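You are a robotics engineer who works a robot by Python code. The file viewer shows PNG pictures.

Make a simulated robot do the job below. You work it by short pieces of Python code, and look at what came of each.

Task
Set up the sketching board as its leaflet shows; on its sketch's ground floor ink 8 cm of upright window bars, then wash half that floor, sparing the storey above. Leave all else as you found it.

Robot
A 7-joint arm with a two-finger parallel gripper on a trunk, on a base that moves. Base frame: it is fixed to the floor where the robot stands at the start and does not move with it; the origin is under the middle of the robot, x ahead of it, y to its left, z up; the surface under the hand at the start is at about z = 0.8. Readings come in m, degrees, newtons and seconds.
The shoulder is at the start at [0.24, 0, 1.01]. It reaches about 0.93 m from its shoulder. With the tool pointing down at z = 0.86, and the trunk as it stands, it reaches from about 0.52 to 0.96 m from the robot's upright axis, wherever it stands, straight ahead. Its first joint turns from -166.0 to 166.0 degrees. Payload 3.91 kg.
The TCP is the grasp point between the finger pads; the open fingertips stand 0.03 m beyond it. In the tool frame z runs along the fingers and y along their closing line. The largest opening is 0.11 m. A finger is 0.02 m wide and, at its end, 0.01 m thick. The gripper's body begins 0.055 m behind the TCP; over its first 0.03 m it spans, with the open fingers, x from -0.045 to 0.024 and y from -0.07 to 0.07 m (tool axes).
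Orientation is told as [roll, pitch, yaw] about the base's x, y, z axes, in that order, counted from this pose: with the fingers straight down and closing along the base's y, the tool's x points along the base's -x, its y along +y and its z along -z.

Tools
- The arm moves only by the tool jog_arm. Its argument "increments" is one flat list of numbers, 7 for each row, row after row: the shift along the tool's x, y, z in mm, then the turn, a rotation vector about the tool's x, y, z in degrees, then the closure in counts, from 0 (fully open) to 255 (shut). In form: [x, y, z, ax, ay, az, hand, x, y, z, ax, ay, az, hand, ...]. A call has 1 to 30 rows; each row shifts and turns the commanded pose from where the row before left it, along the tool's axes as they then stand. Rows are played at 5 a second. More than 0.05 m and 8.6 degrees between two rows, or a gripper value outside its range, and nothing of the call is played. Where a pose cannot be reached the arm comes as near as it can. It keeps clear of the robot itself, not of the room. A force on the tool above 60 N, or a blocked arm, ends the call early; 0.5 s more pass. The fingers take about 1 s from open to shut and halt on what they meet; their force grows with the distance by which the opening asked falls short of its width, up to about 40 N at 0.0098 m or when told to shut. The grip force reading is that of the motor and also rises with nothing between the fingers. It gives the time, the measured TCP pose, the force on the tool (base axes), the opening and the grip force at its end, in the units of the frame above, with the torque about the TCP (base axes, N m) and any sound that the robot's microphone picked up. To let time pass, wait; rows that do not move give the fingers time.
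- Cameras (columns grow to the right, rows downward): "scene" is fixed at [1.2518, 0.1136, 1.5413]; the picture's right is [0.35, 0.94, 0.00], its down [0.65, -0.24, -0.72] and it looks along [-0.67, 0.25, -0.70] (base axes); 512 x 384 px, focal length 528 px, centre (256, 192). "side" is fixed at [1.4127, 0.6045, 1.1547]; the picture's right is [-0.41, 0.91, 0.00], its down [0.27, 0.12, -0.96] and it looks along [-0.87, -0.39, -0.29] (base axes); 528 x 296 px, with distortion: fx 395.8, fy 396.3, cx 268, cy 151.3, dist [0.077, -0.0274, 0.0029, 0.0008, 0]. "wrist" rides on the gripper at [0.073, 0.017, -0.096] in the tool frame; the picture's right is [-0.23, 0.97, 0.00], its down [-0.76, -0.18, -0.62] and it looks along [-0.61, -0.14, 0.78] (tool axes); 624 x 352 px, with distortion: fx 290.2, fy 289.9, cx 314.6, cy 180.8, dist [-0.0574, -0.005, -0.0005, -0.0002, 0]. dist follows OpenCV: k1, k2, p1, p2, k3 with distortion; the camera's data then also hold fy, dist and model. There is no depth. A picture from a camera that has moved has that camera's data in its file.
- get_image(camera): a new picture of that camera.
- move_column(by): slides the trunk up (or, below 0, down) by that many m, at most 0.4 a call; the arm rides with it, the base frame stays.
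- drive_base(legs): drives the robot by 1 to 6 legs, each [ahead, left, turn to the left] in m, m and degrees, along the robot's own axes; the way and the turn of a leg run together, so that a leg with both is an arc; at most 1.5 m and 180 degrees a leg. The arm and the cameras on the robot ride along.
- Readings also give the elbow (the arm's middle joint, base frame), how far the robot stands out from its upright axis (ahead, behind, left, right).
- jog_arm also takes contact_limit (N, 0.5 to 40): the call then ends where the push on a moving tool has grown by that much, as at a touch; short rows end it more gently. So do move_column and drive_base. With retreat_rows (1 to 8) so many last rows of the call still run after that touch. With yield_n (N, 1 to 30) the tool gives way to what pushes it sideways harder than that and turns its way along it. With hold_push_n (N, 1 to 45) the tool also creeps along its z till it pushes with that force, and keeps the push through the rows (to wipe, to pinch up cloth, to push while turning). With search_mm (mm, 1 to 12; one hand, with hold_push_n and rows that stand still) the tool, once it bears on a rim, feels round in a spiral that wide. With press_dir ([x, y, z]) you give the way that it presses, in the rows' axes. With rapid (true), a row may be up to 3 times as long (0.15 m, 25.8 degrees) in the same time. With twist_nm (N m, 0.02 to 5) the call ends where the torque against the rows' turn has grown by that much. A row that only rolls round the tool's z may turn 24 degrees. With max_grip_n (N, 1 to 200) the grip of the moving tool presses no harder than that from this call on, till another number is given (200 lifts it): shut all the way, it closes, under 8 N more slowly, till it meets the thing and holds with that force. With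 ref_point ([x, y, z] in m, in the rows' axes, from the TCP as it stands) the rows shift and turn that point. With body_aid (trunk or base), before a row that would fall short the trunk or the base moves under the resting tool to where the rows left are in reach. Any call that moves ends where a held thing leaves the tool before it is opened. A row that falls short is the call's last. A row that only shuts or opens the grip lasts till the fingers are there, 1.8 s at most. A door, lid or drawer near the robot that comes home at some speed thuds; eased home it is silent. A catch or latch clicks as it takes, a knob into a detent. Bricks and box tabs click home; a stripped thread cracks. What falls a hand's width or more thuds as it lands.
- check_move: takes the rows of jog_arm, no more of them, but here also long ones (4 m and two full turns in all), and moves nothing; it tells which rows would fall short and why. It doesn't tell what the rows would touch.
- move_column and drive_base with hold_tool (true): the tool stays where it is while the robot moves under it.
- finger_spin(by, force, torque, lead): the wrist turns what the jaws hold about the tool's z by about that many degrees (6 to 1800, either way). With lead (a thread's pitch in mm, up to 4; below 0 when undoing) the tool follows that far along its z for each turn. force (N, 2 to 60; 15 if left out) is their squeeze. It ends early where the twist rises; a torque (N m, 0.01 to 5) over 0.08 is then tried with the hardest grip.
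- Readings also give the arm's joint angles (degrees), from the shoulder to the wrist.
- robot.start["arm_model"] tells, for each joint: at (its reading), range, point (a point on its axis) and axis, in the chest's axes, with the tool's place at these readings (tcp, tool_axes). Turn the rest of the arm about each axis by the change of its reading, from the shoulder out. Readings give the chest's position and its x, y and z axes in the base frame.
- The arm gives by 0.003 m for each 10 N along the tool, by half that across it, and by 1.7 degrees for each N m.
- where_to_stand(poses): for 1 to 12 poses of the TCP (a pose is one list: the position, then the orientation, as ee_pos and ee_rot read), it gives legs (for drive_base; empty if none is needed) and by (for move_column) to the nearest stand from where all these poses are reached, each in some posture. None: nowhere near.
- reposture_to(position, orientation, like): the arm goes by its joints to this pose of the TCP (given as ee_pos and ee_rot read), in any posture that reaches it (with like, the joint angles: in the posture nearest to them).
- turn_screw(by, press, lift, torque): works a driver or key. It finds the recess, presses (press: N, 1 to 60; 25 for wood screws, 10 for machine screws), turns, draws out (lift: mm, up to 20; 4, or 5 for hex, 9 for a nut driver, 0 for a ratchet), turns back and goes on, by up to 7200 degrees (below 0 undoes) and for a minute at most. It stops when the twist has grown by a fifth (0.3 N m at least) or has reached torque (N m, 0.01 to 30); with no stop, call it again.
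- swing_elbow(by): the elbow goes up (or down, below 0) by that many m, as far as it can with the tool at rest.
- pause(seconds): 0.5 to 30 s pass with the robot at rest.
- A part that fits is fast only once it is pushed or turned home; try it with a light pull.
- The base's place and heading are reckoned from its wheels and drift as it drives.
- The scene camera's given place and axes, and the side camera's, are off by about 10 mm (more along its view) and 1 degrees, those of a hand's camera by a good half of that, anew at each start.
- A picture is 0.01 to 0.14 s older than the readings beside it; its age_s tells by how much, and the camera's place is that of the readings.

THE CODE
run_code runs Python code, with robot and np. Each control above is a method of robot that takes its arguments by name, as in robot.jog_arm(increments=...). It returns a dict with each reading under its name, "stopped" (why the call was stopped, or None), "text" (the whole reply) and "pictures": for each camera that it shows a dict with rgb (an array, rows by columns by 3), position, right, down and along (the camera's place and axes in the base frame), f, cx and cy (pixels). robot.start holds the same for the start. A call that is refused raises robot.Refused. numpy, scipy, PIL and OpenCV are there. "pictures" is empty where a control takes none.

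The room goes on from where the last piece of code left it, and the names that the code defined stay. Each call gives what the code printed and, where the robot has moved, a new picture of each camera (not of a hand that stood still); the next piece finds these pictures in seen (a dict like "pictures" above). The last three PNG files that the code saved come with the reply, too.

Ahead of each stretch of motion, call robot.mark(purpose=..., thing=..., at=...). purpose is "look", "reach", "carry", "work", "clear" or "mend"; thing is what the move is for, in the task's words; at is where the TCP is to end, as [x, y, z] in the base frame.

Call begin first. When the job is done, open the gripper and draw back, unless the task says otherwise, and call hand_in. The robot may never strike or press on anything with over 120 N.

Request:
begin()

```text
The code runs in /workdir/runs/start0.
t: 0.0
ee_pos: [0.4974, 0.2466, 1.0392]
ee_rot: [0.0, 0.0, 0.0]
contact_force: [0.0, -0.2, -0.3]
moment: [-0.01, 0.0, 0.0]
finger_gap: 0.1102
grip_force: 0.1
joint angles: [21.0, 108.0, -61.5, 118.9, -59.6, 104.3, -73.6]
elbow: [0.5653, -0.0907, 1.1375]
trunk travel left (down, up): [-0.525, 0.157]
robot x, y, heading: [-0.0023, 0.0011, 0.1]
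stands out: [0.638, 0.34, 0.34, 0.34]
chest position: [0.1402, 0.0, 1.01]
chest axes: [[1.0, 0.0, 0.0], [0.0, 1.0, 0.0], [0.0, 0.0, 1.0]]
at 0 s; pictures: scene, wrist, side
```

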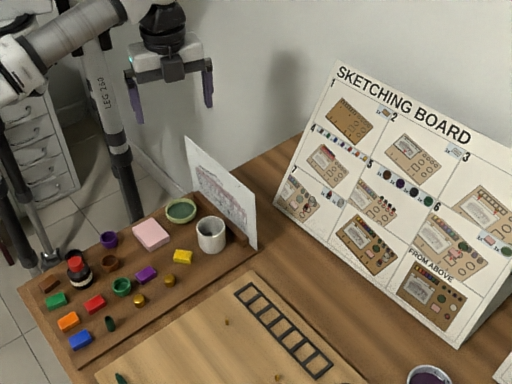

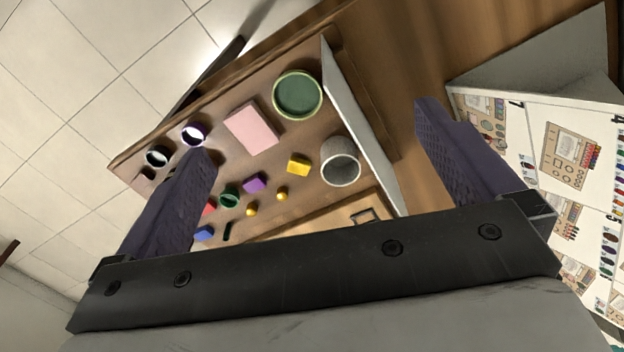

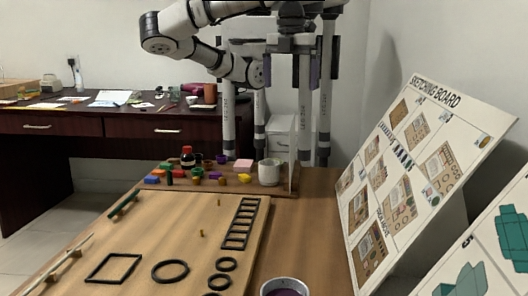

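```python
import numpy as np, cv2
from PIL import Image
print(robot.start.keys())
for k,v in robot.start.items():
    if k!='pictures': print(k, v)
for k,p in robot.start['pictures'].items():
    print(k,{a:(b if a!='rgb' else b.shape) for a,b in p.items()})
def up(img,box=None,s=3,name='a.png'):
    if box is not None: img=img[box[1]:box[3],box[0]:box[2]]
    im=cv2.resize(img,None,fx=s,fy=s,interpolation=cv2.INTER_CUBIC)
    Image.fromarray(im).save(name)
P=robot.start['pictures']
up(P['scene']['rgb'],None,3,'a.png')
up(P['side']['rgb'],None,3,'b.png')
up(P['wrist']['rgb'],None,2.5,'c.png')
```

```text
dict_keys(['stopped', 'text', 't', 'ee_pos', 'ee_rot', 'contact_force', 'moment', 'finger_gap', 'grip_force', 'joint angles', 'elbow', 'trunk travel left (down, up)', 'robot x, y, heading', 'stands out', 'chest position', 'chest axes', 'pictures', 'arm_model'])
stopped None
text t: 0.0
ee_pos: [0.4974, 0.2466, 1.0392]
ee_rot: [0.0, 0.0, 0.0]
contact_force: [0.0, -0.2, -0.3]
moment: [-0.01, 0.0, 0.0]
finger_gap: 0.1102
grip_force: 0.1
joint angles: [21.0, 108.0, -61.5, 118.9, -59.6, 104.3, -73.6]
elbow: [0.5653, -0.0907, 1.1375]
trunk travel left (down, up): [-0.525, 0.157]
robot x, y, heading: [-0.0023, 0.0011, 0.1]
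stands out: [0.638, 0.34, 0.34, 0.34]
chest position: [0.1402, 0.0, 1.01]
chest axes: [[1.0, 0.0, 0.0], [0.0, 1.0, 0.0], [0.0, 0.0, 1.0]]
t 0.0
ee_pos [0.4974, 0.2466, 1.0392]
ee_rot [0.0, 0.0, 0.0]
contact_force [0.0, -0.2, -0.3]
moment [-0.01, 0.0, 0.0]
finger_gap 0.1102
grip_force 0.1
joint angles [21.0, 108.0, -61.5, 118.9, -59.6, 104.3, -73.6]
elbow [0.5653, -0.0907, 1.1375]
trunk travel left (down, up) [-0.525, 0.157]
robot x, y, heading [-0.0023, 0.0011, 0.1]
stands out [0.638, 0.34, 0.34, 0.34]
chest position [0.1402, 0.0, 1.01]
chest axes [[1.0, 0.0, 0.0], [0.0, 1.0, 0.0], [0.0, 0.0, 1.0]]
arm_model {'at': [21.02, 108.02, -61.51, 118.93, -59.62, 104.31, -73.58], 'range': [[-164.0, 164.0], [-66.0, 124.0], [-147.0, 147.0], [2.0, 147.0], [-164.0, 164.0], [-115.0, 115.0], [-172.0, 172.0]], 'point': [[0.1, 0.0, 0.1], [0.1, 0.0, 0.0], [0.1959, -0.0368, 0.0334], [0.4258, -0.092, 0.1274], [0.4247, 0.0194, 0.1731], [0.3577, 0.247, 0.2337], [0.3577, 0.247, 0.1637]], 'axis': [[0.0, 0.0, -1.0], [-0.3587, -0.9334, 0.0], [0.8877, -0.3411, 0.3093], [-0.4249, -0.3477, 0.8358], [-0.2739, 0.9294, 0.2474], [-0.9592, -0.2827, -0.0001], [0.0001, 0.0002, -1.0]], 'slides': [False, False, False, False, False, False, False], 'tcp': [0.3577, 0.247, 0.0287], 'tool_axes': [[-1.0, 0.0, -0.0001], [0.0, 1.0, 0.0002], [0.0001, 0.0002, -1.0]]}
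scene {'position': array([1.2518, 0.1136, 1.5413]), 'right': array([0.3515, 0.9362, 0.    ]), 'down': array([ 0.6524, -0.245 , -0.7172]), 'along': array([-0.6714,  0.2521, -0.6969]), 'f': 527.5, 'cx': 256.0, 'cy': 192.0, 'age_s': 0.041, 'rgb': (384, 512, 3)}
wrist {'position': array([0.4255, 0.2644, 1.1337]), 'right': array([ 0.2273,  0.9738, -0.0013]), 'down': array([ 0.7618, -0.177 ,  0.623 ]), 'along': array([ 0.6066, -0.1427, -0.7821]), 'f': 290.2, 'cx': 314.6, 'cy': 180.8, 'fy': 289.9, 'dist': array([-0.0574, -0.005 , -0.0005, -0.0002,  0.    ]), 'model': 'radial', 'age_s': 0.037, 'rgb': (352, 624, 3)}
side {'position': array([1.4127, 0.6045, 1.1547]), 'right': array([-0.4086,  0.9127,  0.    ]), 'down': array([ 0.2689,  0.1204, -0.9556]), 'along': array([-0.8722, -0.3905, -0.2946]), 'f': 395.8, 'cx': 268.0, 'cy': 151.3, 'fy': 396.3, 'dist': array([ 0.077 , -0.0274,  0.0029,  0.0008,  0.    ]), 'model': 'radial', 'age_s': 0.071, 'rgb': (296, 528, 3)}
at 0 s; pictures: a.png, b.png, c.png
```

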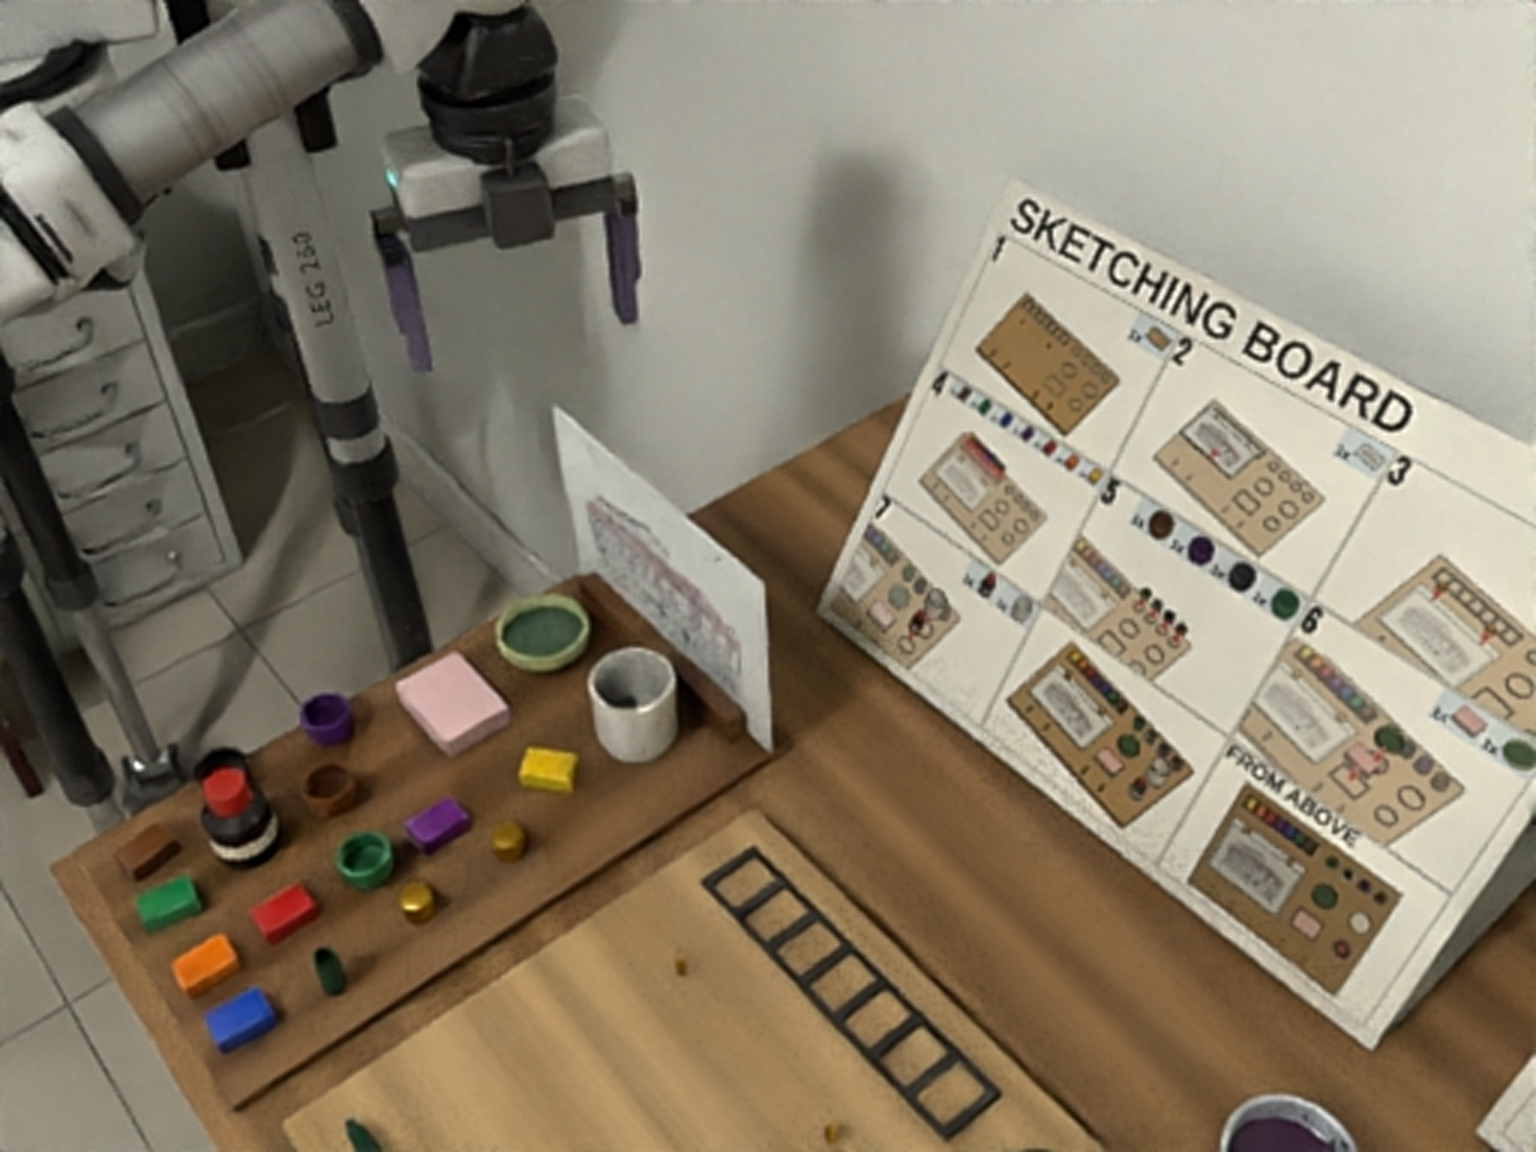

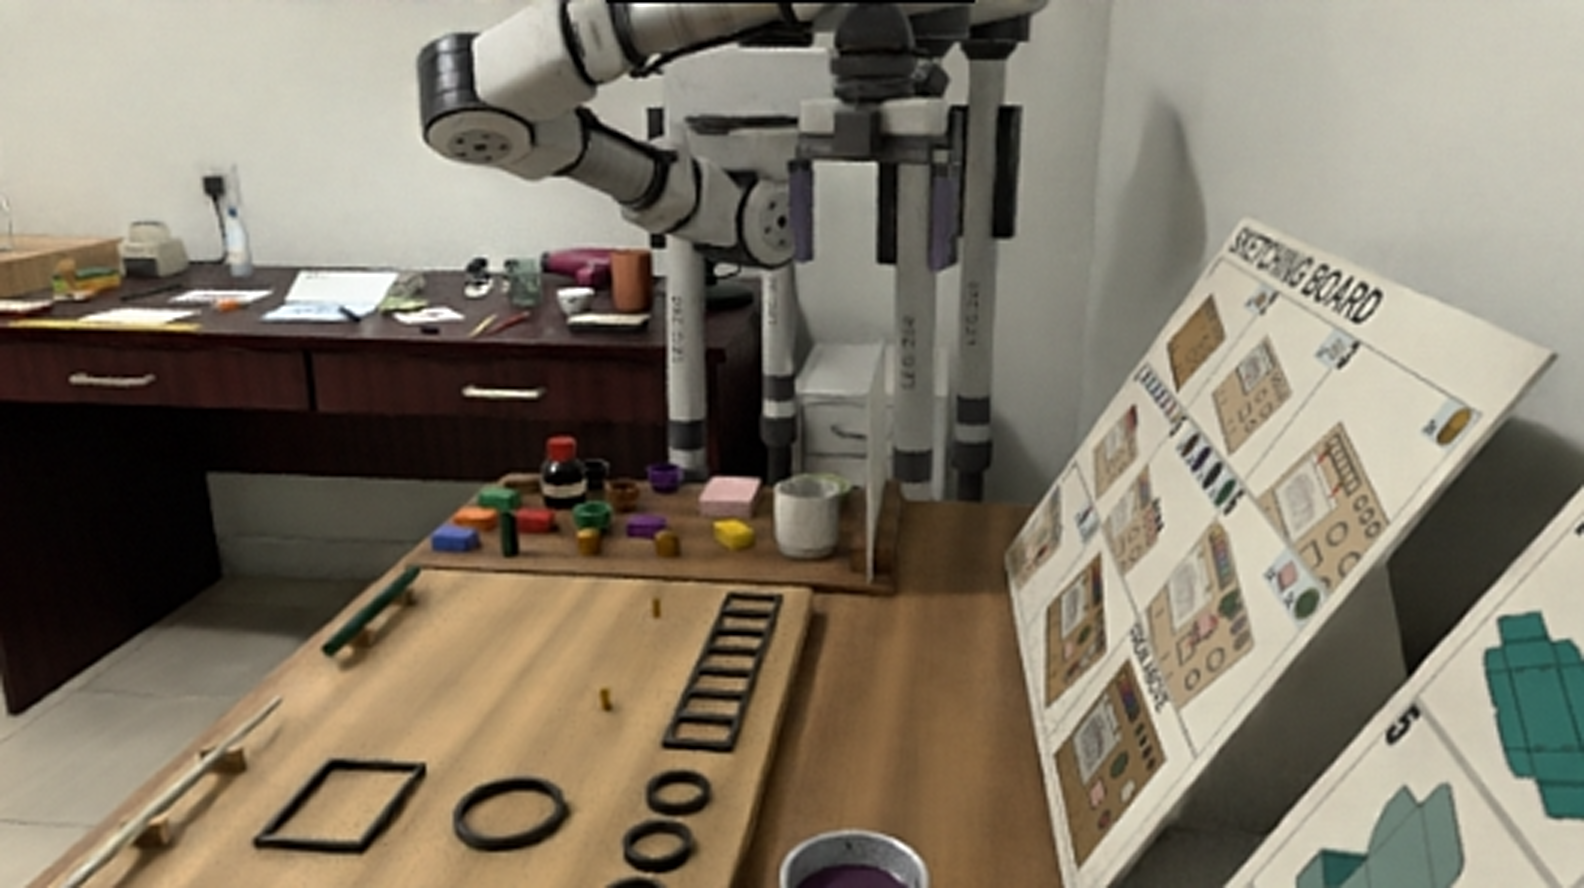

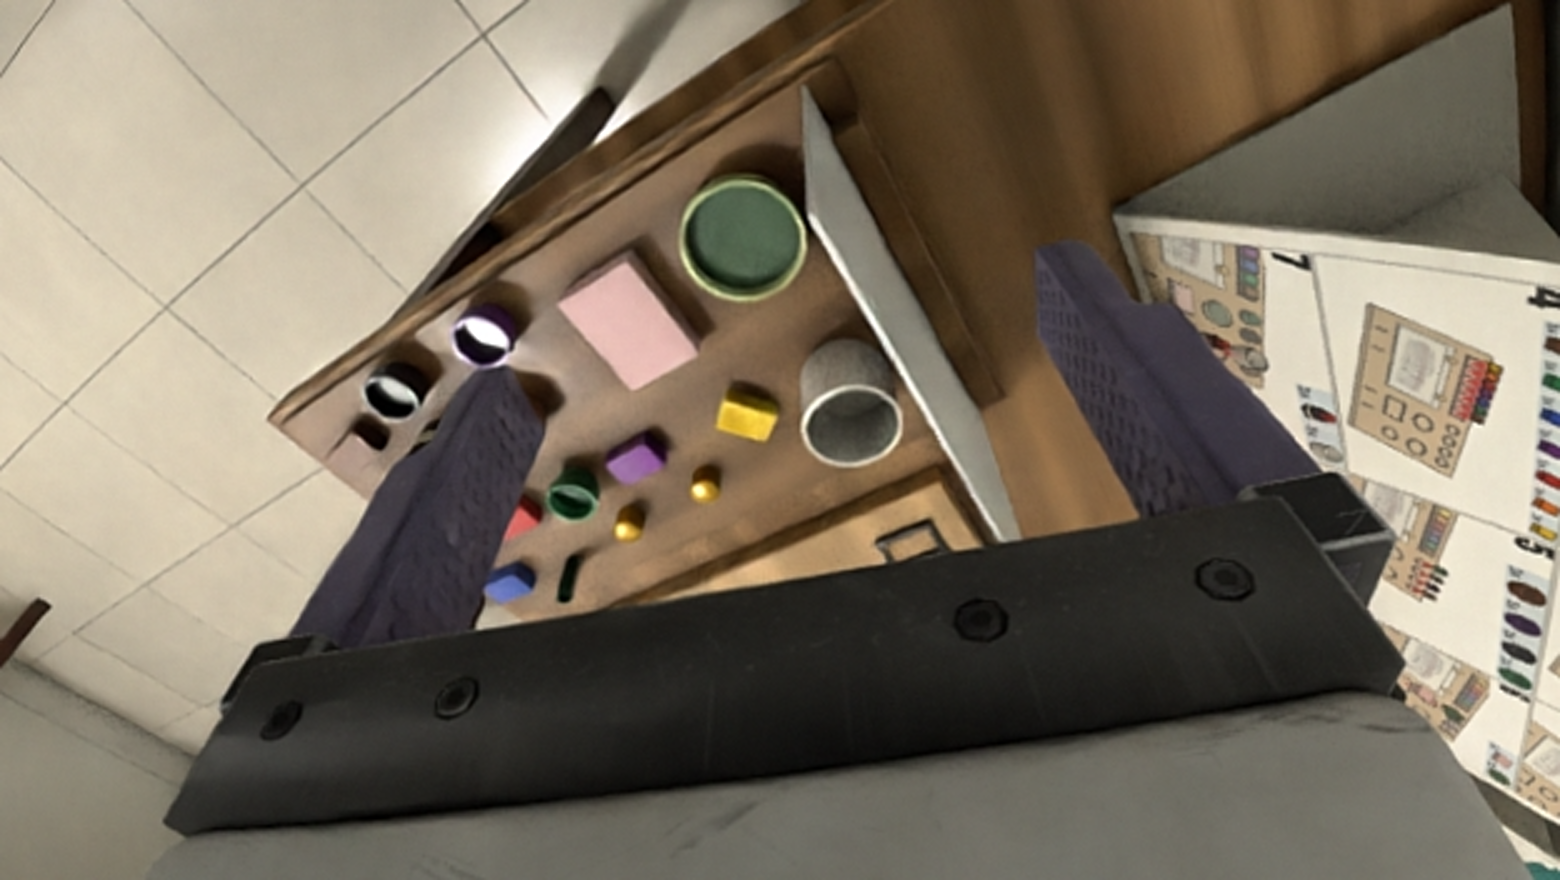

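```python
from scipy.spatial.transform import Rotation as Rot
import time
def Kd(c):
    K=np.array([[c['f'],0,c['cx']],[0,c.get('fy',c['f']),c['cy']],[0,0,1.]])
    return K,np.array(c.get('dist',np.zeros(5)),float)
def Rm(c): return np.array([c['right'],c['down'],c['along']],float)
def proj(c,X):
    X=np.atleast_2d(np.asarray(X,float)); K,d=Kd(c)
    Y=(X-c['position'])@Rm(c).T
    x=Y[:,0]/Y[:,2]; y=Y[:,1]/Y[:,2]; r2=x*x+y*y
    r2c=np.minimum(r2,2.5)
    f=1+d[0]*r2c+d[1]*r2c**2+d[4]*r2c**3
    xd=x*f+2*d[2]*x*y+d[3]*(r2+2*x*x); yd=y*f+d[2]*(r2+2*y*y)+2*d[3]*x*y
    uv=np.c_[K[0,0]*xd+K[0,2],K[1,1]*yd+K[1,2]]
    uv[Y[:,2]<=0]=-1e4
    return uv
def ray(c,uv):
    K,d=Kd(c)
    p=cv2.undistortPointsIter(np.array(uv,float).reshape(-1,1,2),K,d,None,None,(cv2.TERM_CRITERIA_COUNT|cv2.TERM_CRITERIA_EPS,50,1e-9)).reshape(-1,2)
    v=np.c_[p,np.ones(len(p))]@Rm(c)
    return v/np.linalg.norm(v,axis=1,keepdims=True)
def onz(c,uv,z):
    v=ray(c,uv); t=(z-c['position'][2])/v[:,2]
    return (c['position']+v*t[:,None]).squeeze()
def tri(obs):
    A=np.zeros((3,3)); b=np.zeros(3)
    for c,uv in obs:
        v=ray(c,uv)[0]; M=np.eye(3)-np.outer(v,v); A+=M; b+=M@c['position']
    X=np.linalg.solve(A,b)
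    return X,[np.round(proj(c,X)[0]-uv,1) for c,uv in obs]
def plane_img(c,O,U,V,w,h,res,img=None):
    u,v=np.meshgrid(np.arange(int(w/res))*res,np.arange(int(h/res))*res)
    X=np.asarray(O)+u[...,None]*np.asarray(U)+v[...,None]*np.asarray(V)
    uv=proj(c,X.reshape(-1,3)).reshape(*u.shape,2).astype(np.float32)
    return cv2.remap(c['rgb'] if img is None else img,uv[...,0],uv[...,1],cv2.INTER_CUBIC)
def stack(cam,n=6):
    ims=[];
    for i in range(n):
        r=robot.get_image(camera=cam); c=r['pictures'][cam]; ims.append(c['rgb'].astype(float))
    c=dict(c); c['rgb']=np.clip(np.mean(ims,0),0,255).astype(np.uint8); c['sd']=np.std(ims,0).mean()
    return c
S0={k:stack(k,5) for k in ['scene','side','wrist']}
print([S0[k]['sd'] for k in S0])
# leaflet rectification by corners
def rect(img,pts,W,H,name):
    M=cv2.getPerspectiveTransform(np.float32([[0,0],[W,0],[W,H],[0,H]]),np.float32(pts))
    im=cv2.warpPerspective(img,M,(W,H),flags=cv2.INTER_CUBIC|cv2.WARP_INVERSE_MAP)
    if name: Image.fromarray(im).save(name)
    return im
up(S0['scene']['rgb'],(262,50,512,360),5,'a.png')
up(S0['side']['rgb'],(325,60,528,296),6,'b.png')
up(S0['wrist']['rgb'],(440,70,624,352),5,'c.png')
```

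```text
[np.float64(0.656755849837968), np.float64(0.6366432405002918), np.float64(6.254289156376961)]
at 0 s; pictures: a.png, b.png, c.png
```

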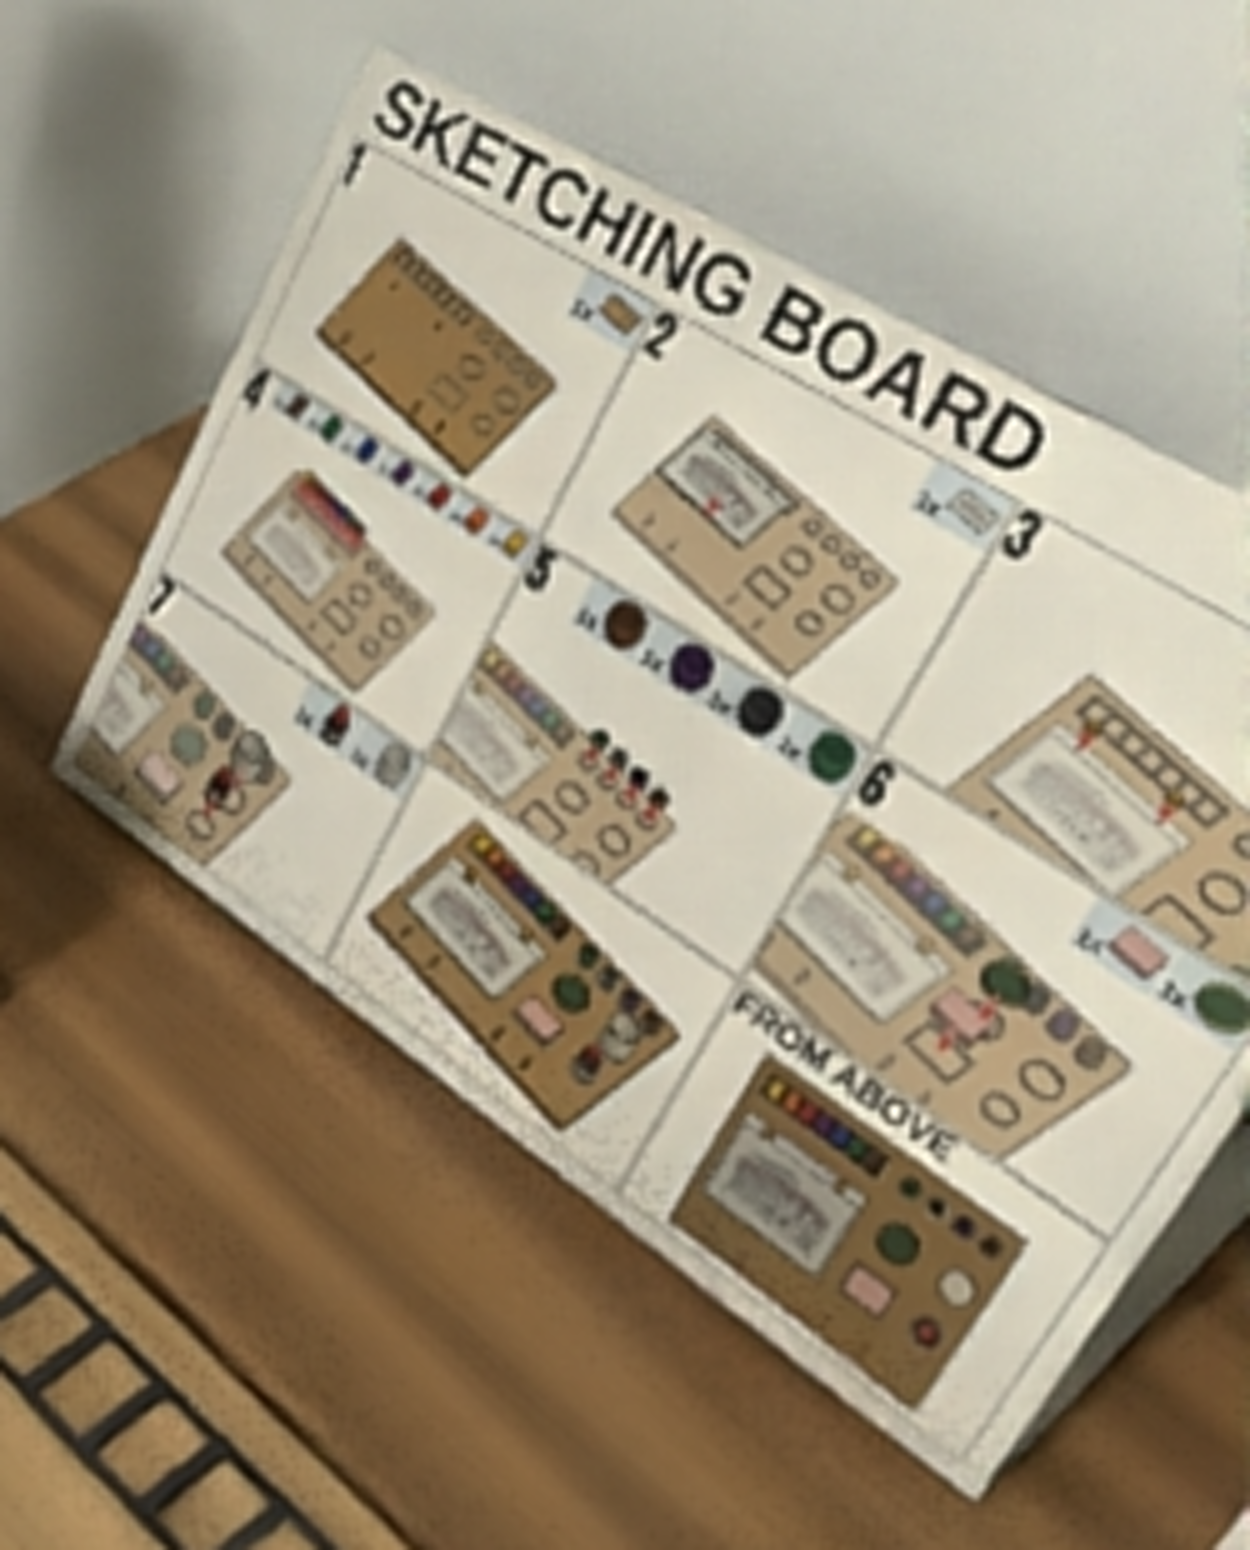

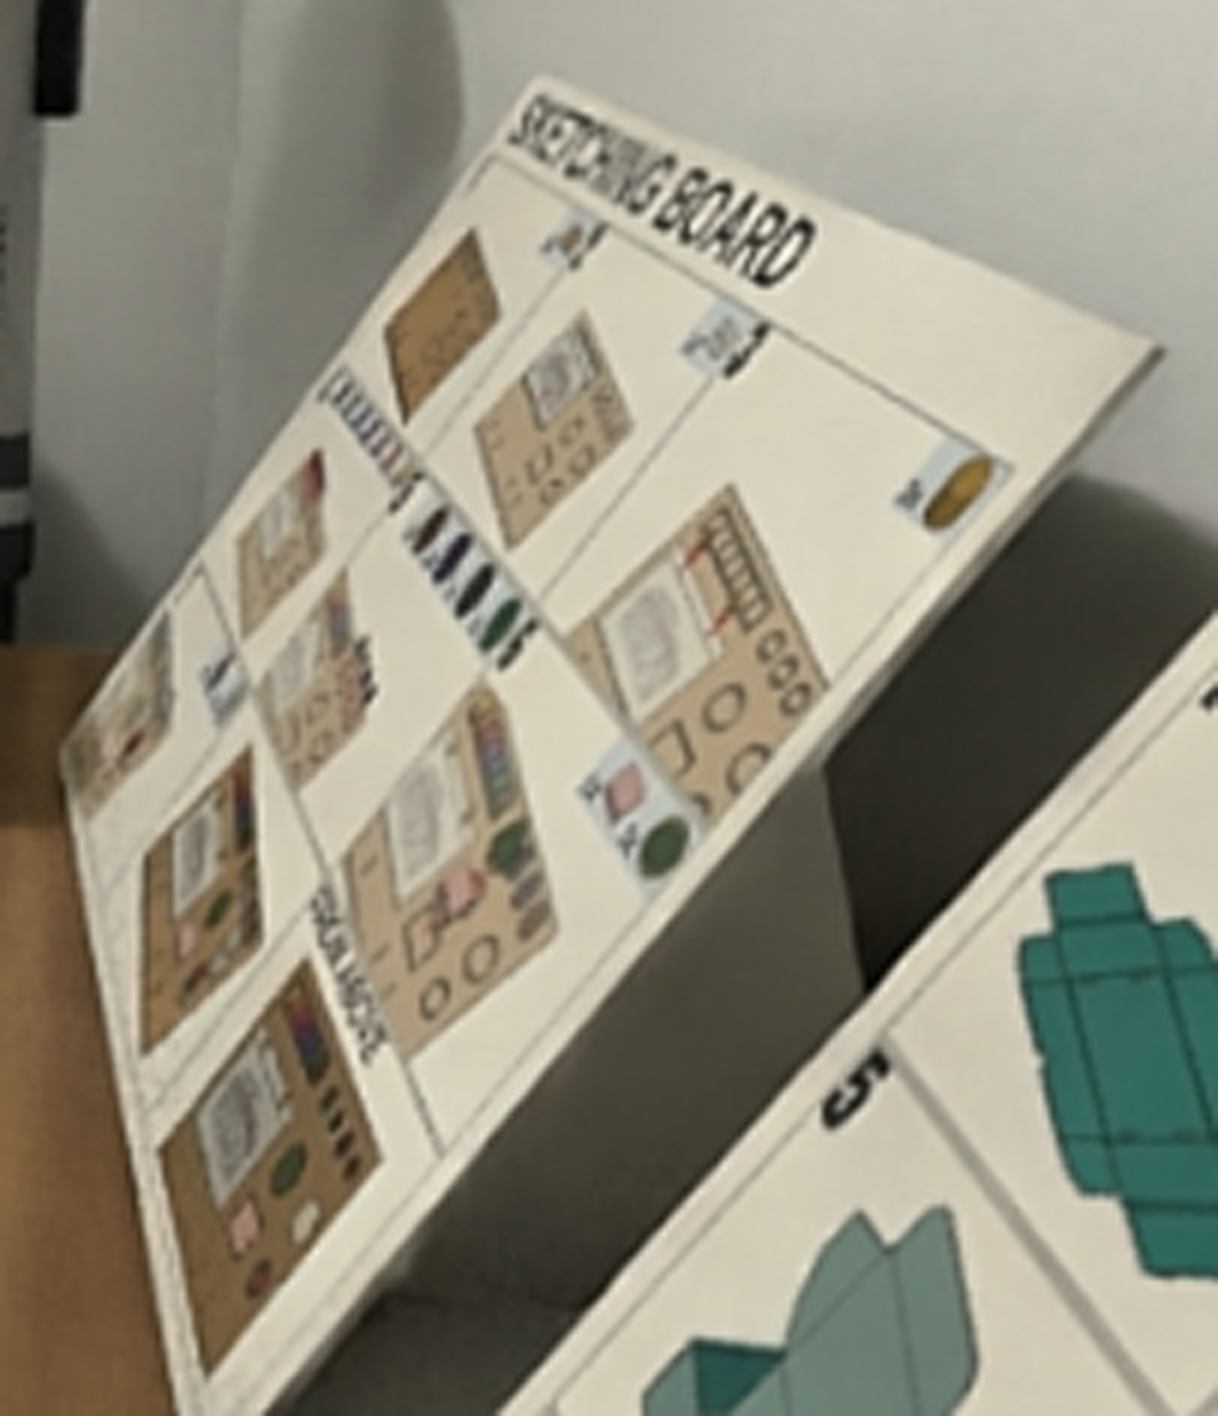

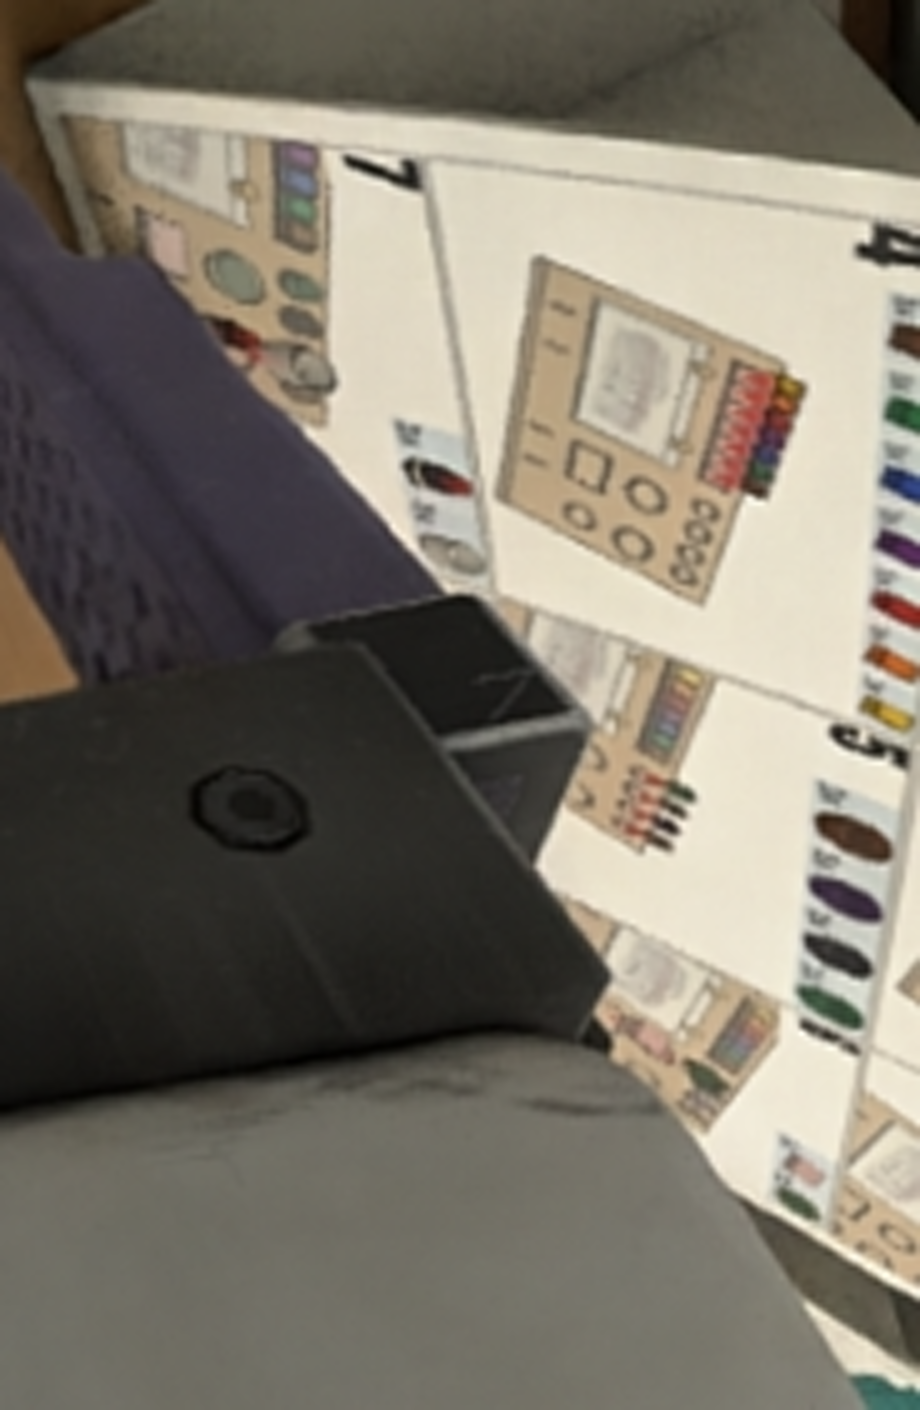

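```python
sc,sd,wr=S0['scene'],S0['side'],S0['wrist']
def s3(x,y): return np.array([(x+.5)/3-.5,(y+.5)/3-.5])
def w25(x,y): return np.array([(x+.5)/2.5-.5,(y+.5)/2.5-.5])
pts={
'pin1':[(sc,s3(681,966)),(sd,s3(656,606))],
'pin2':[(sc,s3(832,1133)),(sd,s3(605,698))],
'lad0a':[(sc,s3(754,847)),(sd,s3(781,595))],
'lad0b':[(sc,s3(703,882)),(sd,s3(727,593))],
'lad7a':[(sc,s3(1000,1095)),(sd,s3(733,748))],
'lad7b':[(sc,s3(947,1138)),(sd,s3(664,745))],
'boardc':[(sc,s3(756,811)),(sd,s3(812,588))],
'yellow':[(sc,s3(549,765)),(sd,s3(733,528)),(wr,w25(747,418))],
'purple':[(sc,s3(437,820)),(sd,s3(646,521)),(wr,w25(634,460))],
'blue':[(sc,s3(241,1015)),(sd,s3(456,533)),(wr,w25(508,584))],
'cap1':[(sc,s3(508,833)),(sd,s3(667,535)),(wr,w25(704,490))],
'cap2':[(sc,s3(418,895)),(sd,s3(588,533)),(wr,w25(627,528))],
'cup':[(sc,s3(633,677)),(sd,s3(807,487)),(wr,w25(851,425))],
'sheetTL':[(sc,s3(554,406)),(sd,s3(883,342)),(wr,w25(811,218))],
'sheetTR':[(sc,s3(766,583)),(sd,s3(872,390))],
'sheetBR':[(sc,s3(773,753)),(sd,s3(870,582))],
'leafTL':[(sc,s3(1014,180)),(sd,s3(1245,218))],
'leafBL':[(sc,s3(818,612)),(sd,s3(1004,555)),(wr,w25(1115,215))],
}
for k,o in pts.items():
    X,e=tri(o); print(k,np.round(X,4),e)
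a=plane_img(sc,[0.2,0.7,0.815],[1,0,0],[0,-1,0],1.1,0.9,0.0008)
b=plane_img(sd,[0.2,0.7,0.815],[1,0,0],[0,-1,0],1.1,0.9,0.0008)
Image.fromarray(a).save('a.png');Image.fromarray(b).save('b.png')
```

```text
pin1 [0.8189 0.23   0.8369] [array([ 1.2, -3.3]), array([-2.3,  1.6])]
pin2 [0.9309 0.2669 0.8372] [array([ 0.8, -2.6]), array([-1.9,  1.3])]
lad0a [0.7601 0.2912 0.8322] [array([ 1. , -2.4]), array([-1.7,  1.3])]
lad0b [0.7723 0.2574 0.8325] [array([ 1. , -2.4]), array([-1.7,  1.2])]
lad7a [0.9402 0.3504 0.8327] [array([ 0.6, -1.9]), array([-1.5,  1.1])]
lad7b [0.9513 0.3169 0.8326] [array([ 0.5, -1.7]), array([-1.3,  0.9])]
boardc [0.7346 0.302  0.8286] [array([ 1.1, -2.5]), array([-1.8,  1.4])]
yellow [0.646  0.1964 0.8196] [array([-3.5, -4.8]), array([-1.3,  3.4]), array([4.4, 2.2])]
purple [0.6604 0.1264 0.8191] [array([-3.7, -5.7]), array([-1.3,  3.6]), array([4.2, 2.3])]
blue [0.7433 0.006  0.8176] [array([-4.1, -8.4]), array([-2.2,  4.6]), array([3.9, 2.2])]
cap1 [0.6874 0.161  0.8229] [array([-4.2, -5.2]), array([-1.6,  3.5]), array([4.9, 1.9])]
cap2 [0.7084 0.1049 0.8218] [array([-4.6, -6.1]), array([-1.2,  4.1]), array([4.3, 2.5])]
cup [0.6337 0.2538 0.8586] [array([-3.7, -3.7]), array([-1.5,  3. ]), array([6.1, 1.9])]
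sheetTL [0.4932 0.2589 0.9497] [array([-0.2, -1.5]), array([-2.1,  0.7]), array([ 6.5, -2.3])]
sheetTR [0.6889 0.3257 0.9583] [array([ 1.4, -2.7]), array([-1.9,  1.5])]
sheetBR [0.6929 0.3281 0.8212] [array([ 1.1, -2.4]), array([-1.8,  1.4])]
leafTL [0.532  0.5375 1.0663] [array([ 0.7, -1. ]), array([-0.8,  0.7])]
leafBL [0.5792 0.3937 0.8071] [array([-3.1, -1.9]), array([-1.8,  2.7]), array([7.7, 1.1])]
at 0 s; pictures: a.png, b.png
```

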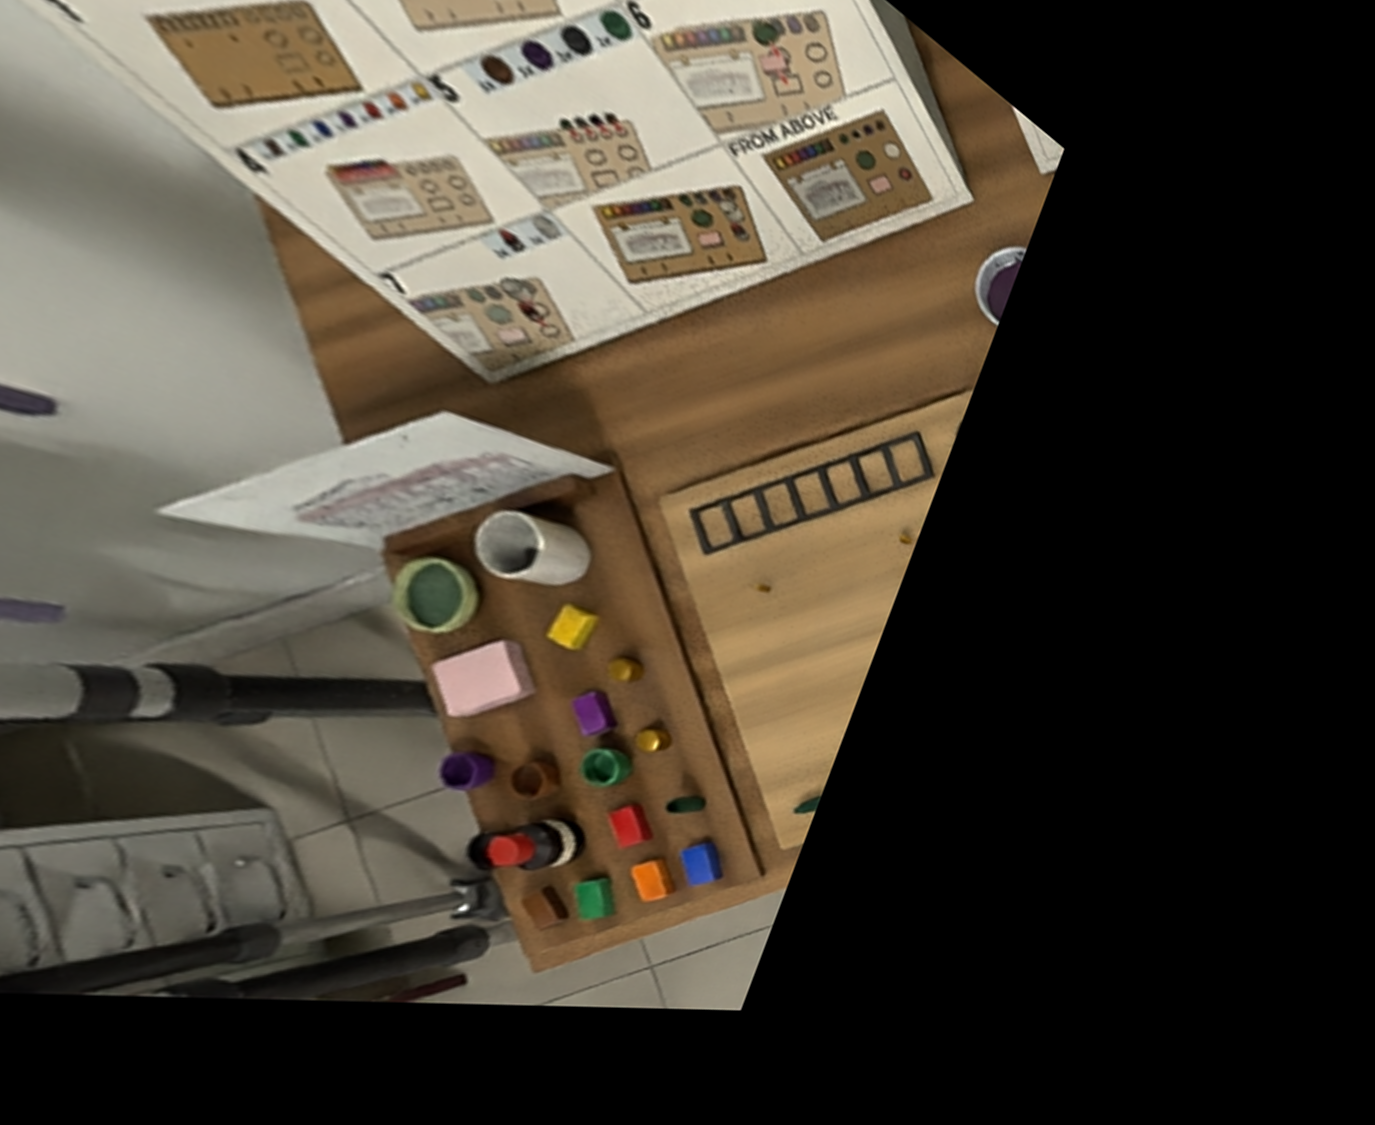

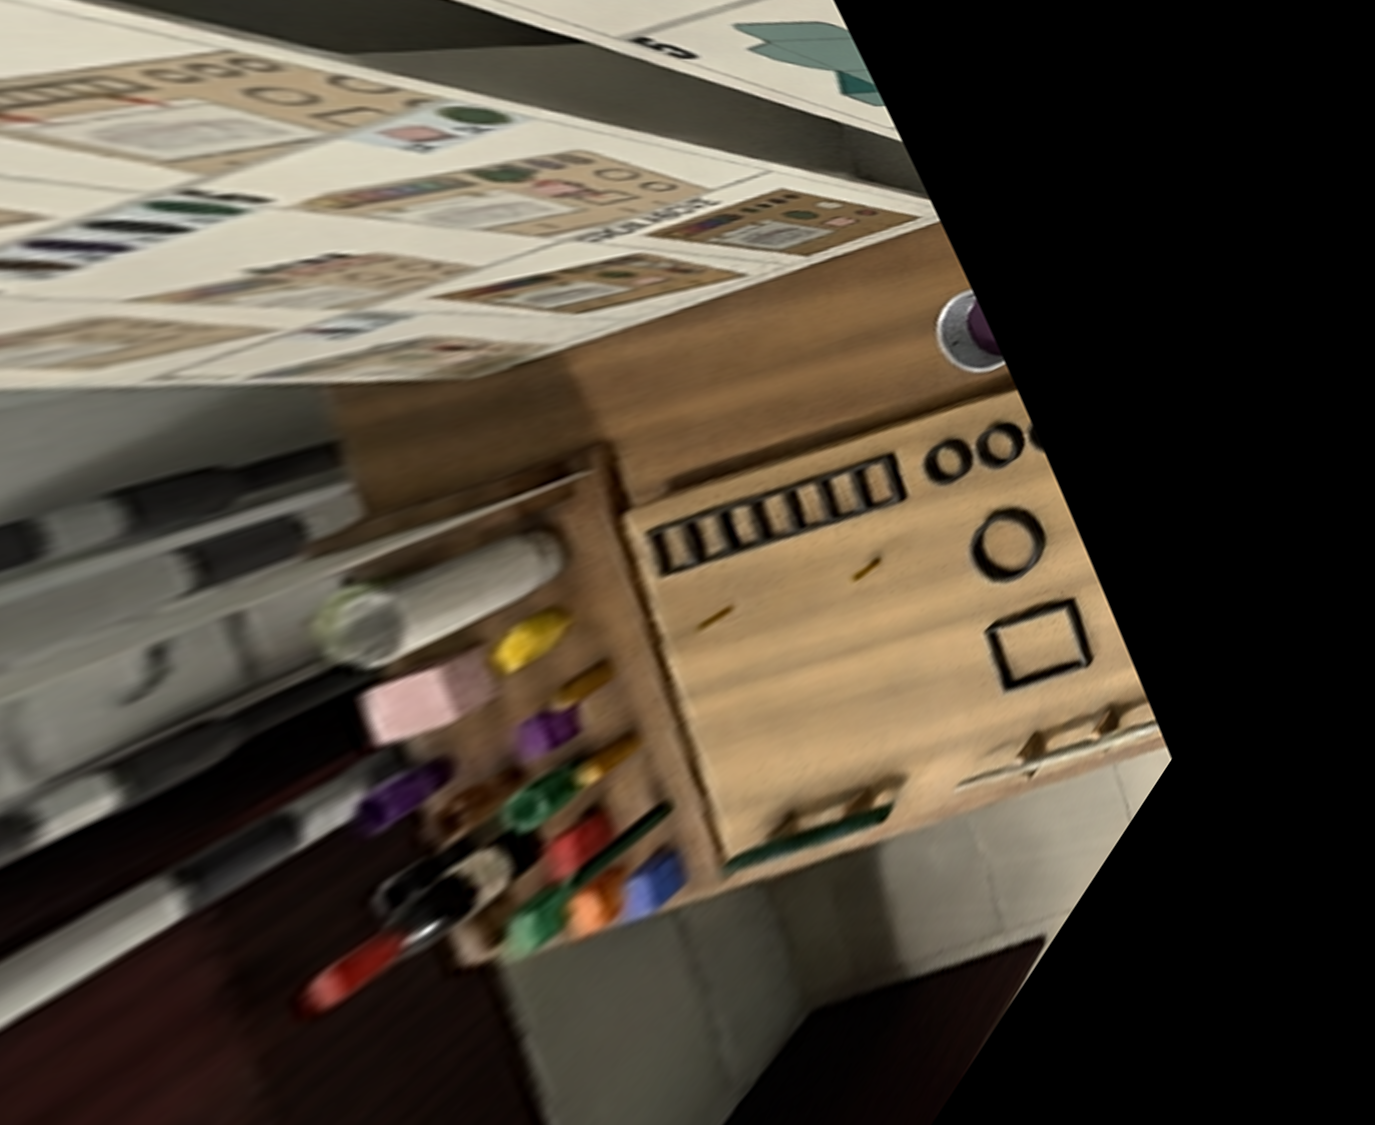

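```python
ims=[]
for c in (wr,sc,sd):
    a=plane_img(c,[-1.5,1.2,0],[1,0,0],[0,-1,0],4,3.4,0.005)
    for x in np.arange(-1.5,2.5,0.5):
        cv2.line(a,(int((x+1.5)/.005),0),(int((x+1.5)/.005),679),(0,255,255) if x==0 else (0,120,255),1); cv2.putText(a,str(x),(int((x+1.5)/.005)+2,12),0,.45,(255,255,0))
    for y in np.arange(-2,1.2,0.5):
        cv2.line(a,(0,int((1.2-y)/.005)),(799,int((1.2-y)/.005)),(0,255,255) if y==0 else (0,120,255),1); cv2.putText(a,str(y),(2,int((1.2-y)/.005)-2),0,.45,(255,255,0))
    ims.append(a)
Image.fromarray(np.vstack([np.hstack(ims[:2]),np.hstack([ims[2],ims[2]*0])])).save('a.png')
w=[robot.get_image(camera='wrist')['pictures']['wrist']['rgb'] for i in range(4)]
print([x.mean() for x in w])
Image.fromarray(np.vstack([np.hstack(w[:2]),np.hstack(w[2:])])).save('b.png')
up(sc['rgb'],(150,120,280,270),9,'c.png')
```

```text
[np.float64(116.91693679584304), np.float64(104.81917886800699), np.float64(119.62121667395105), np.float64(114.32712795017483)]
at 0 s; pictures: a.png, b.png, c.png
```

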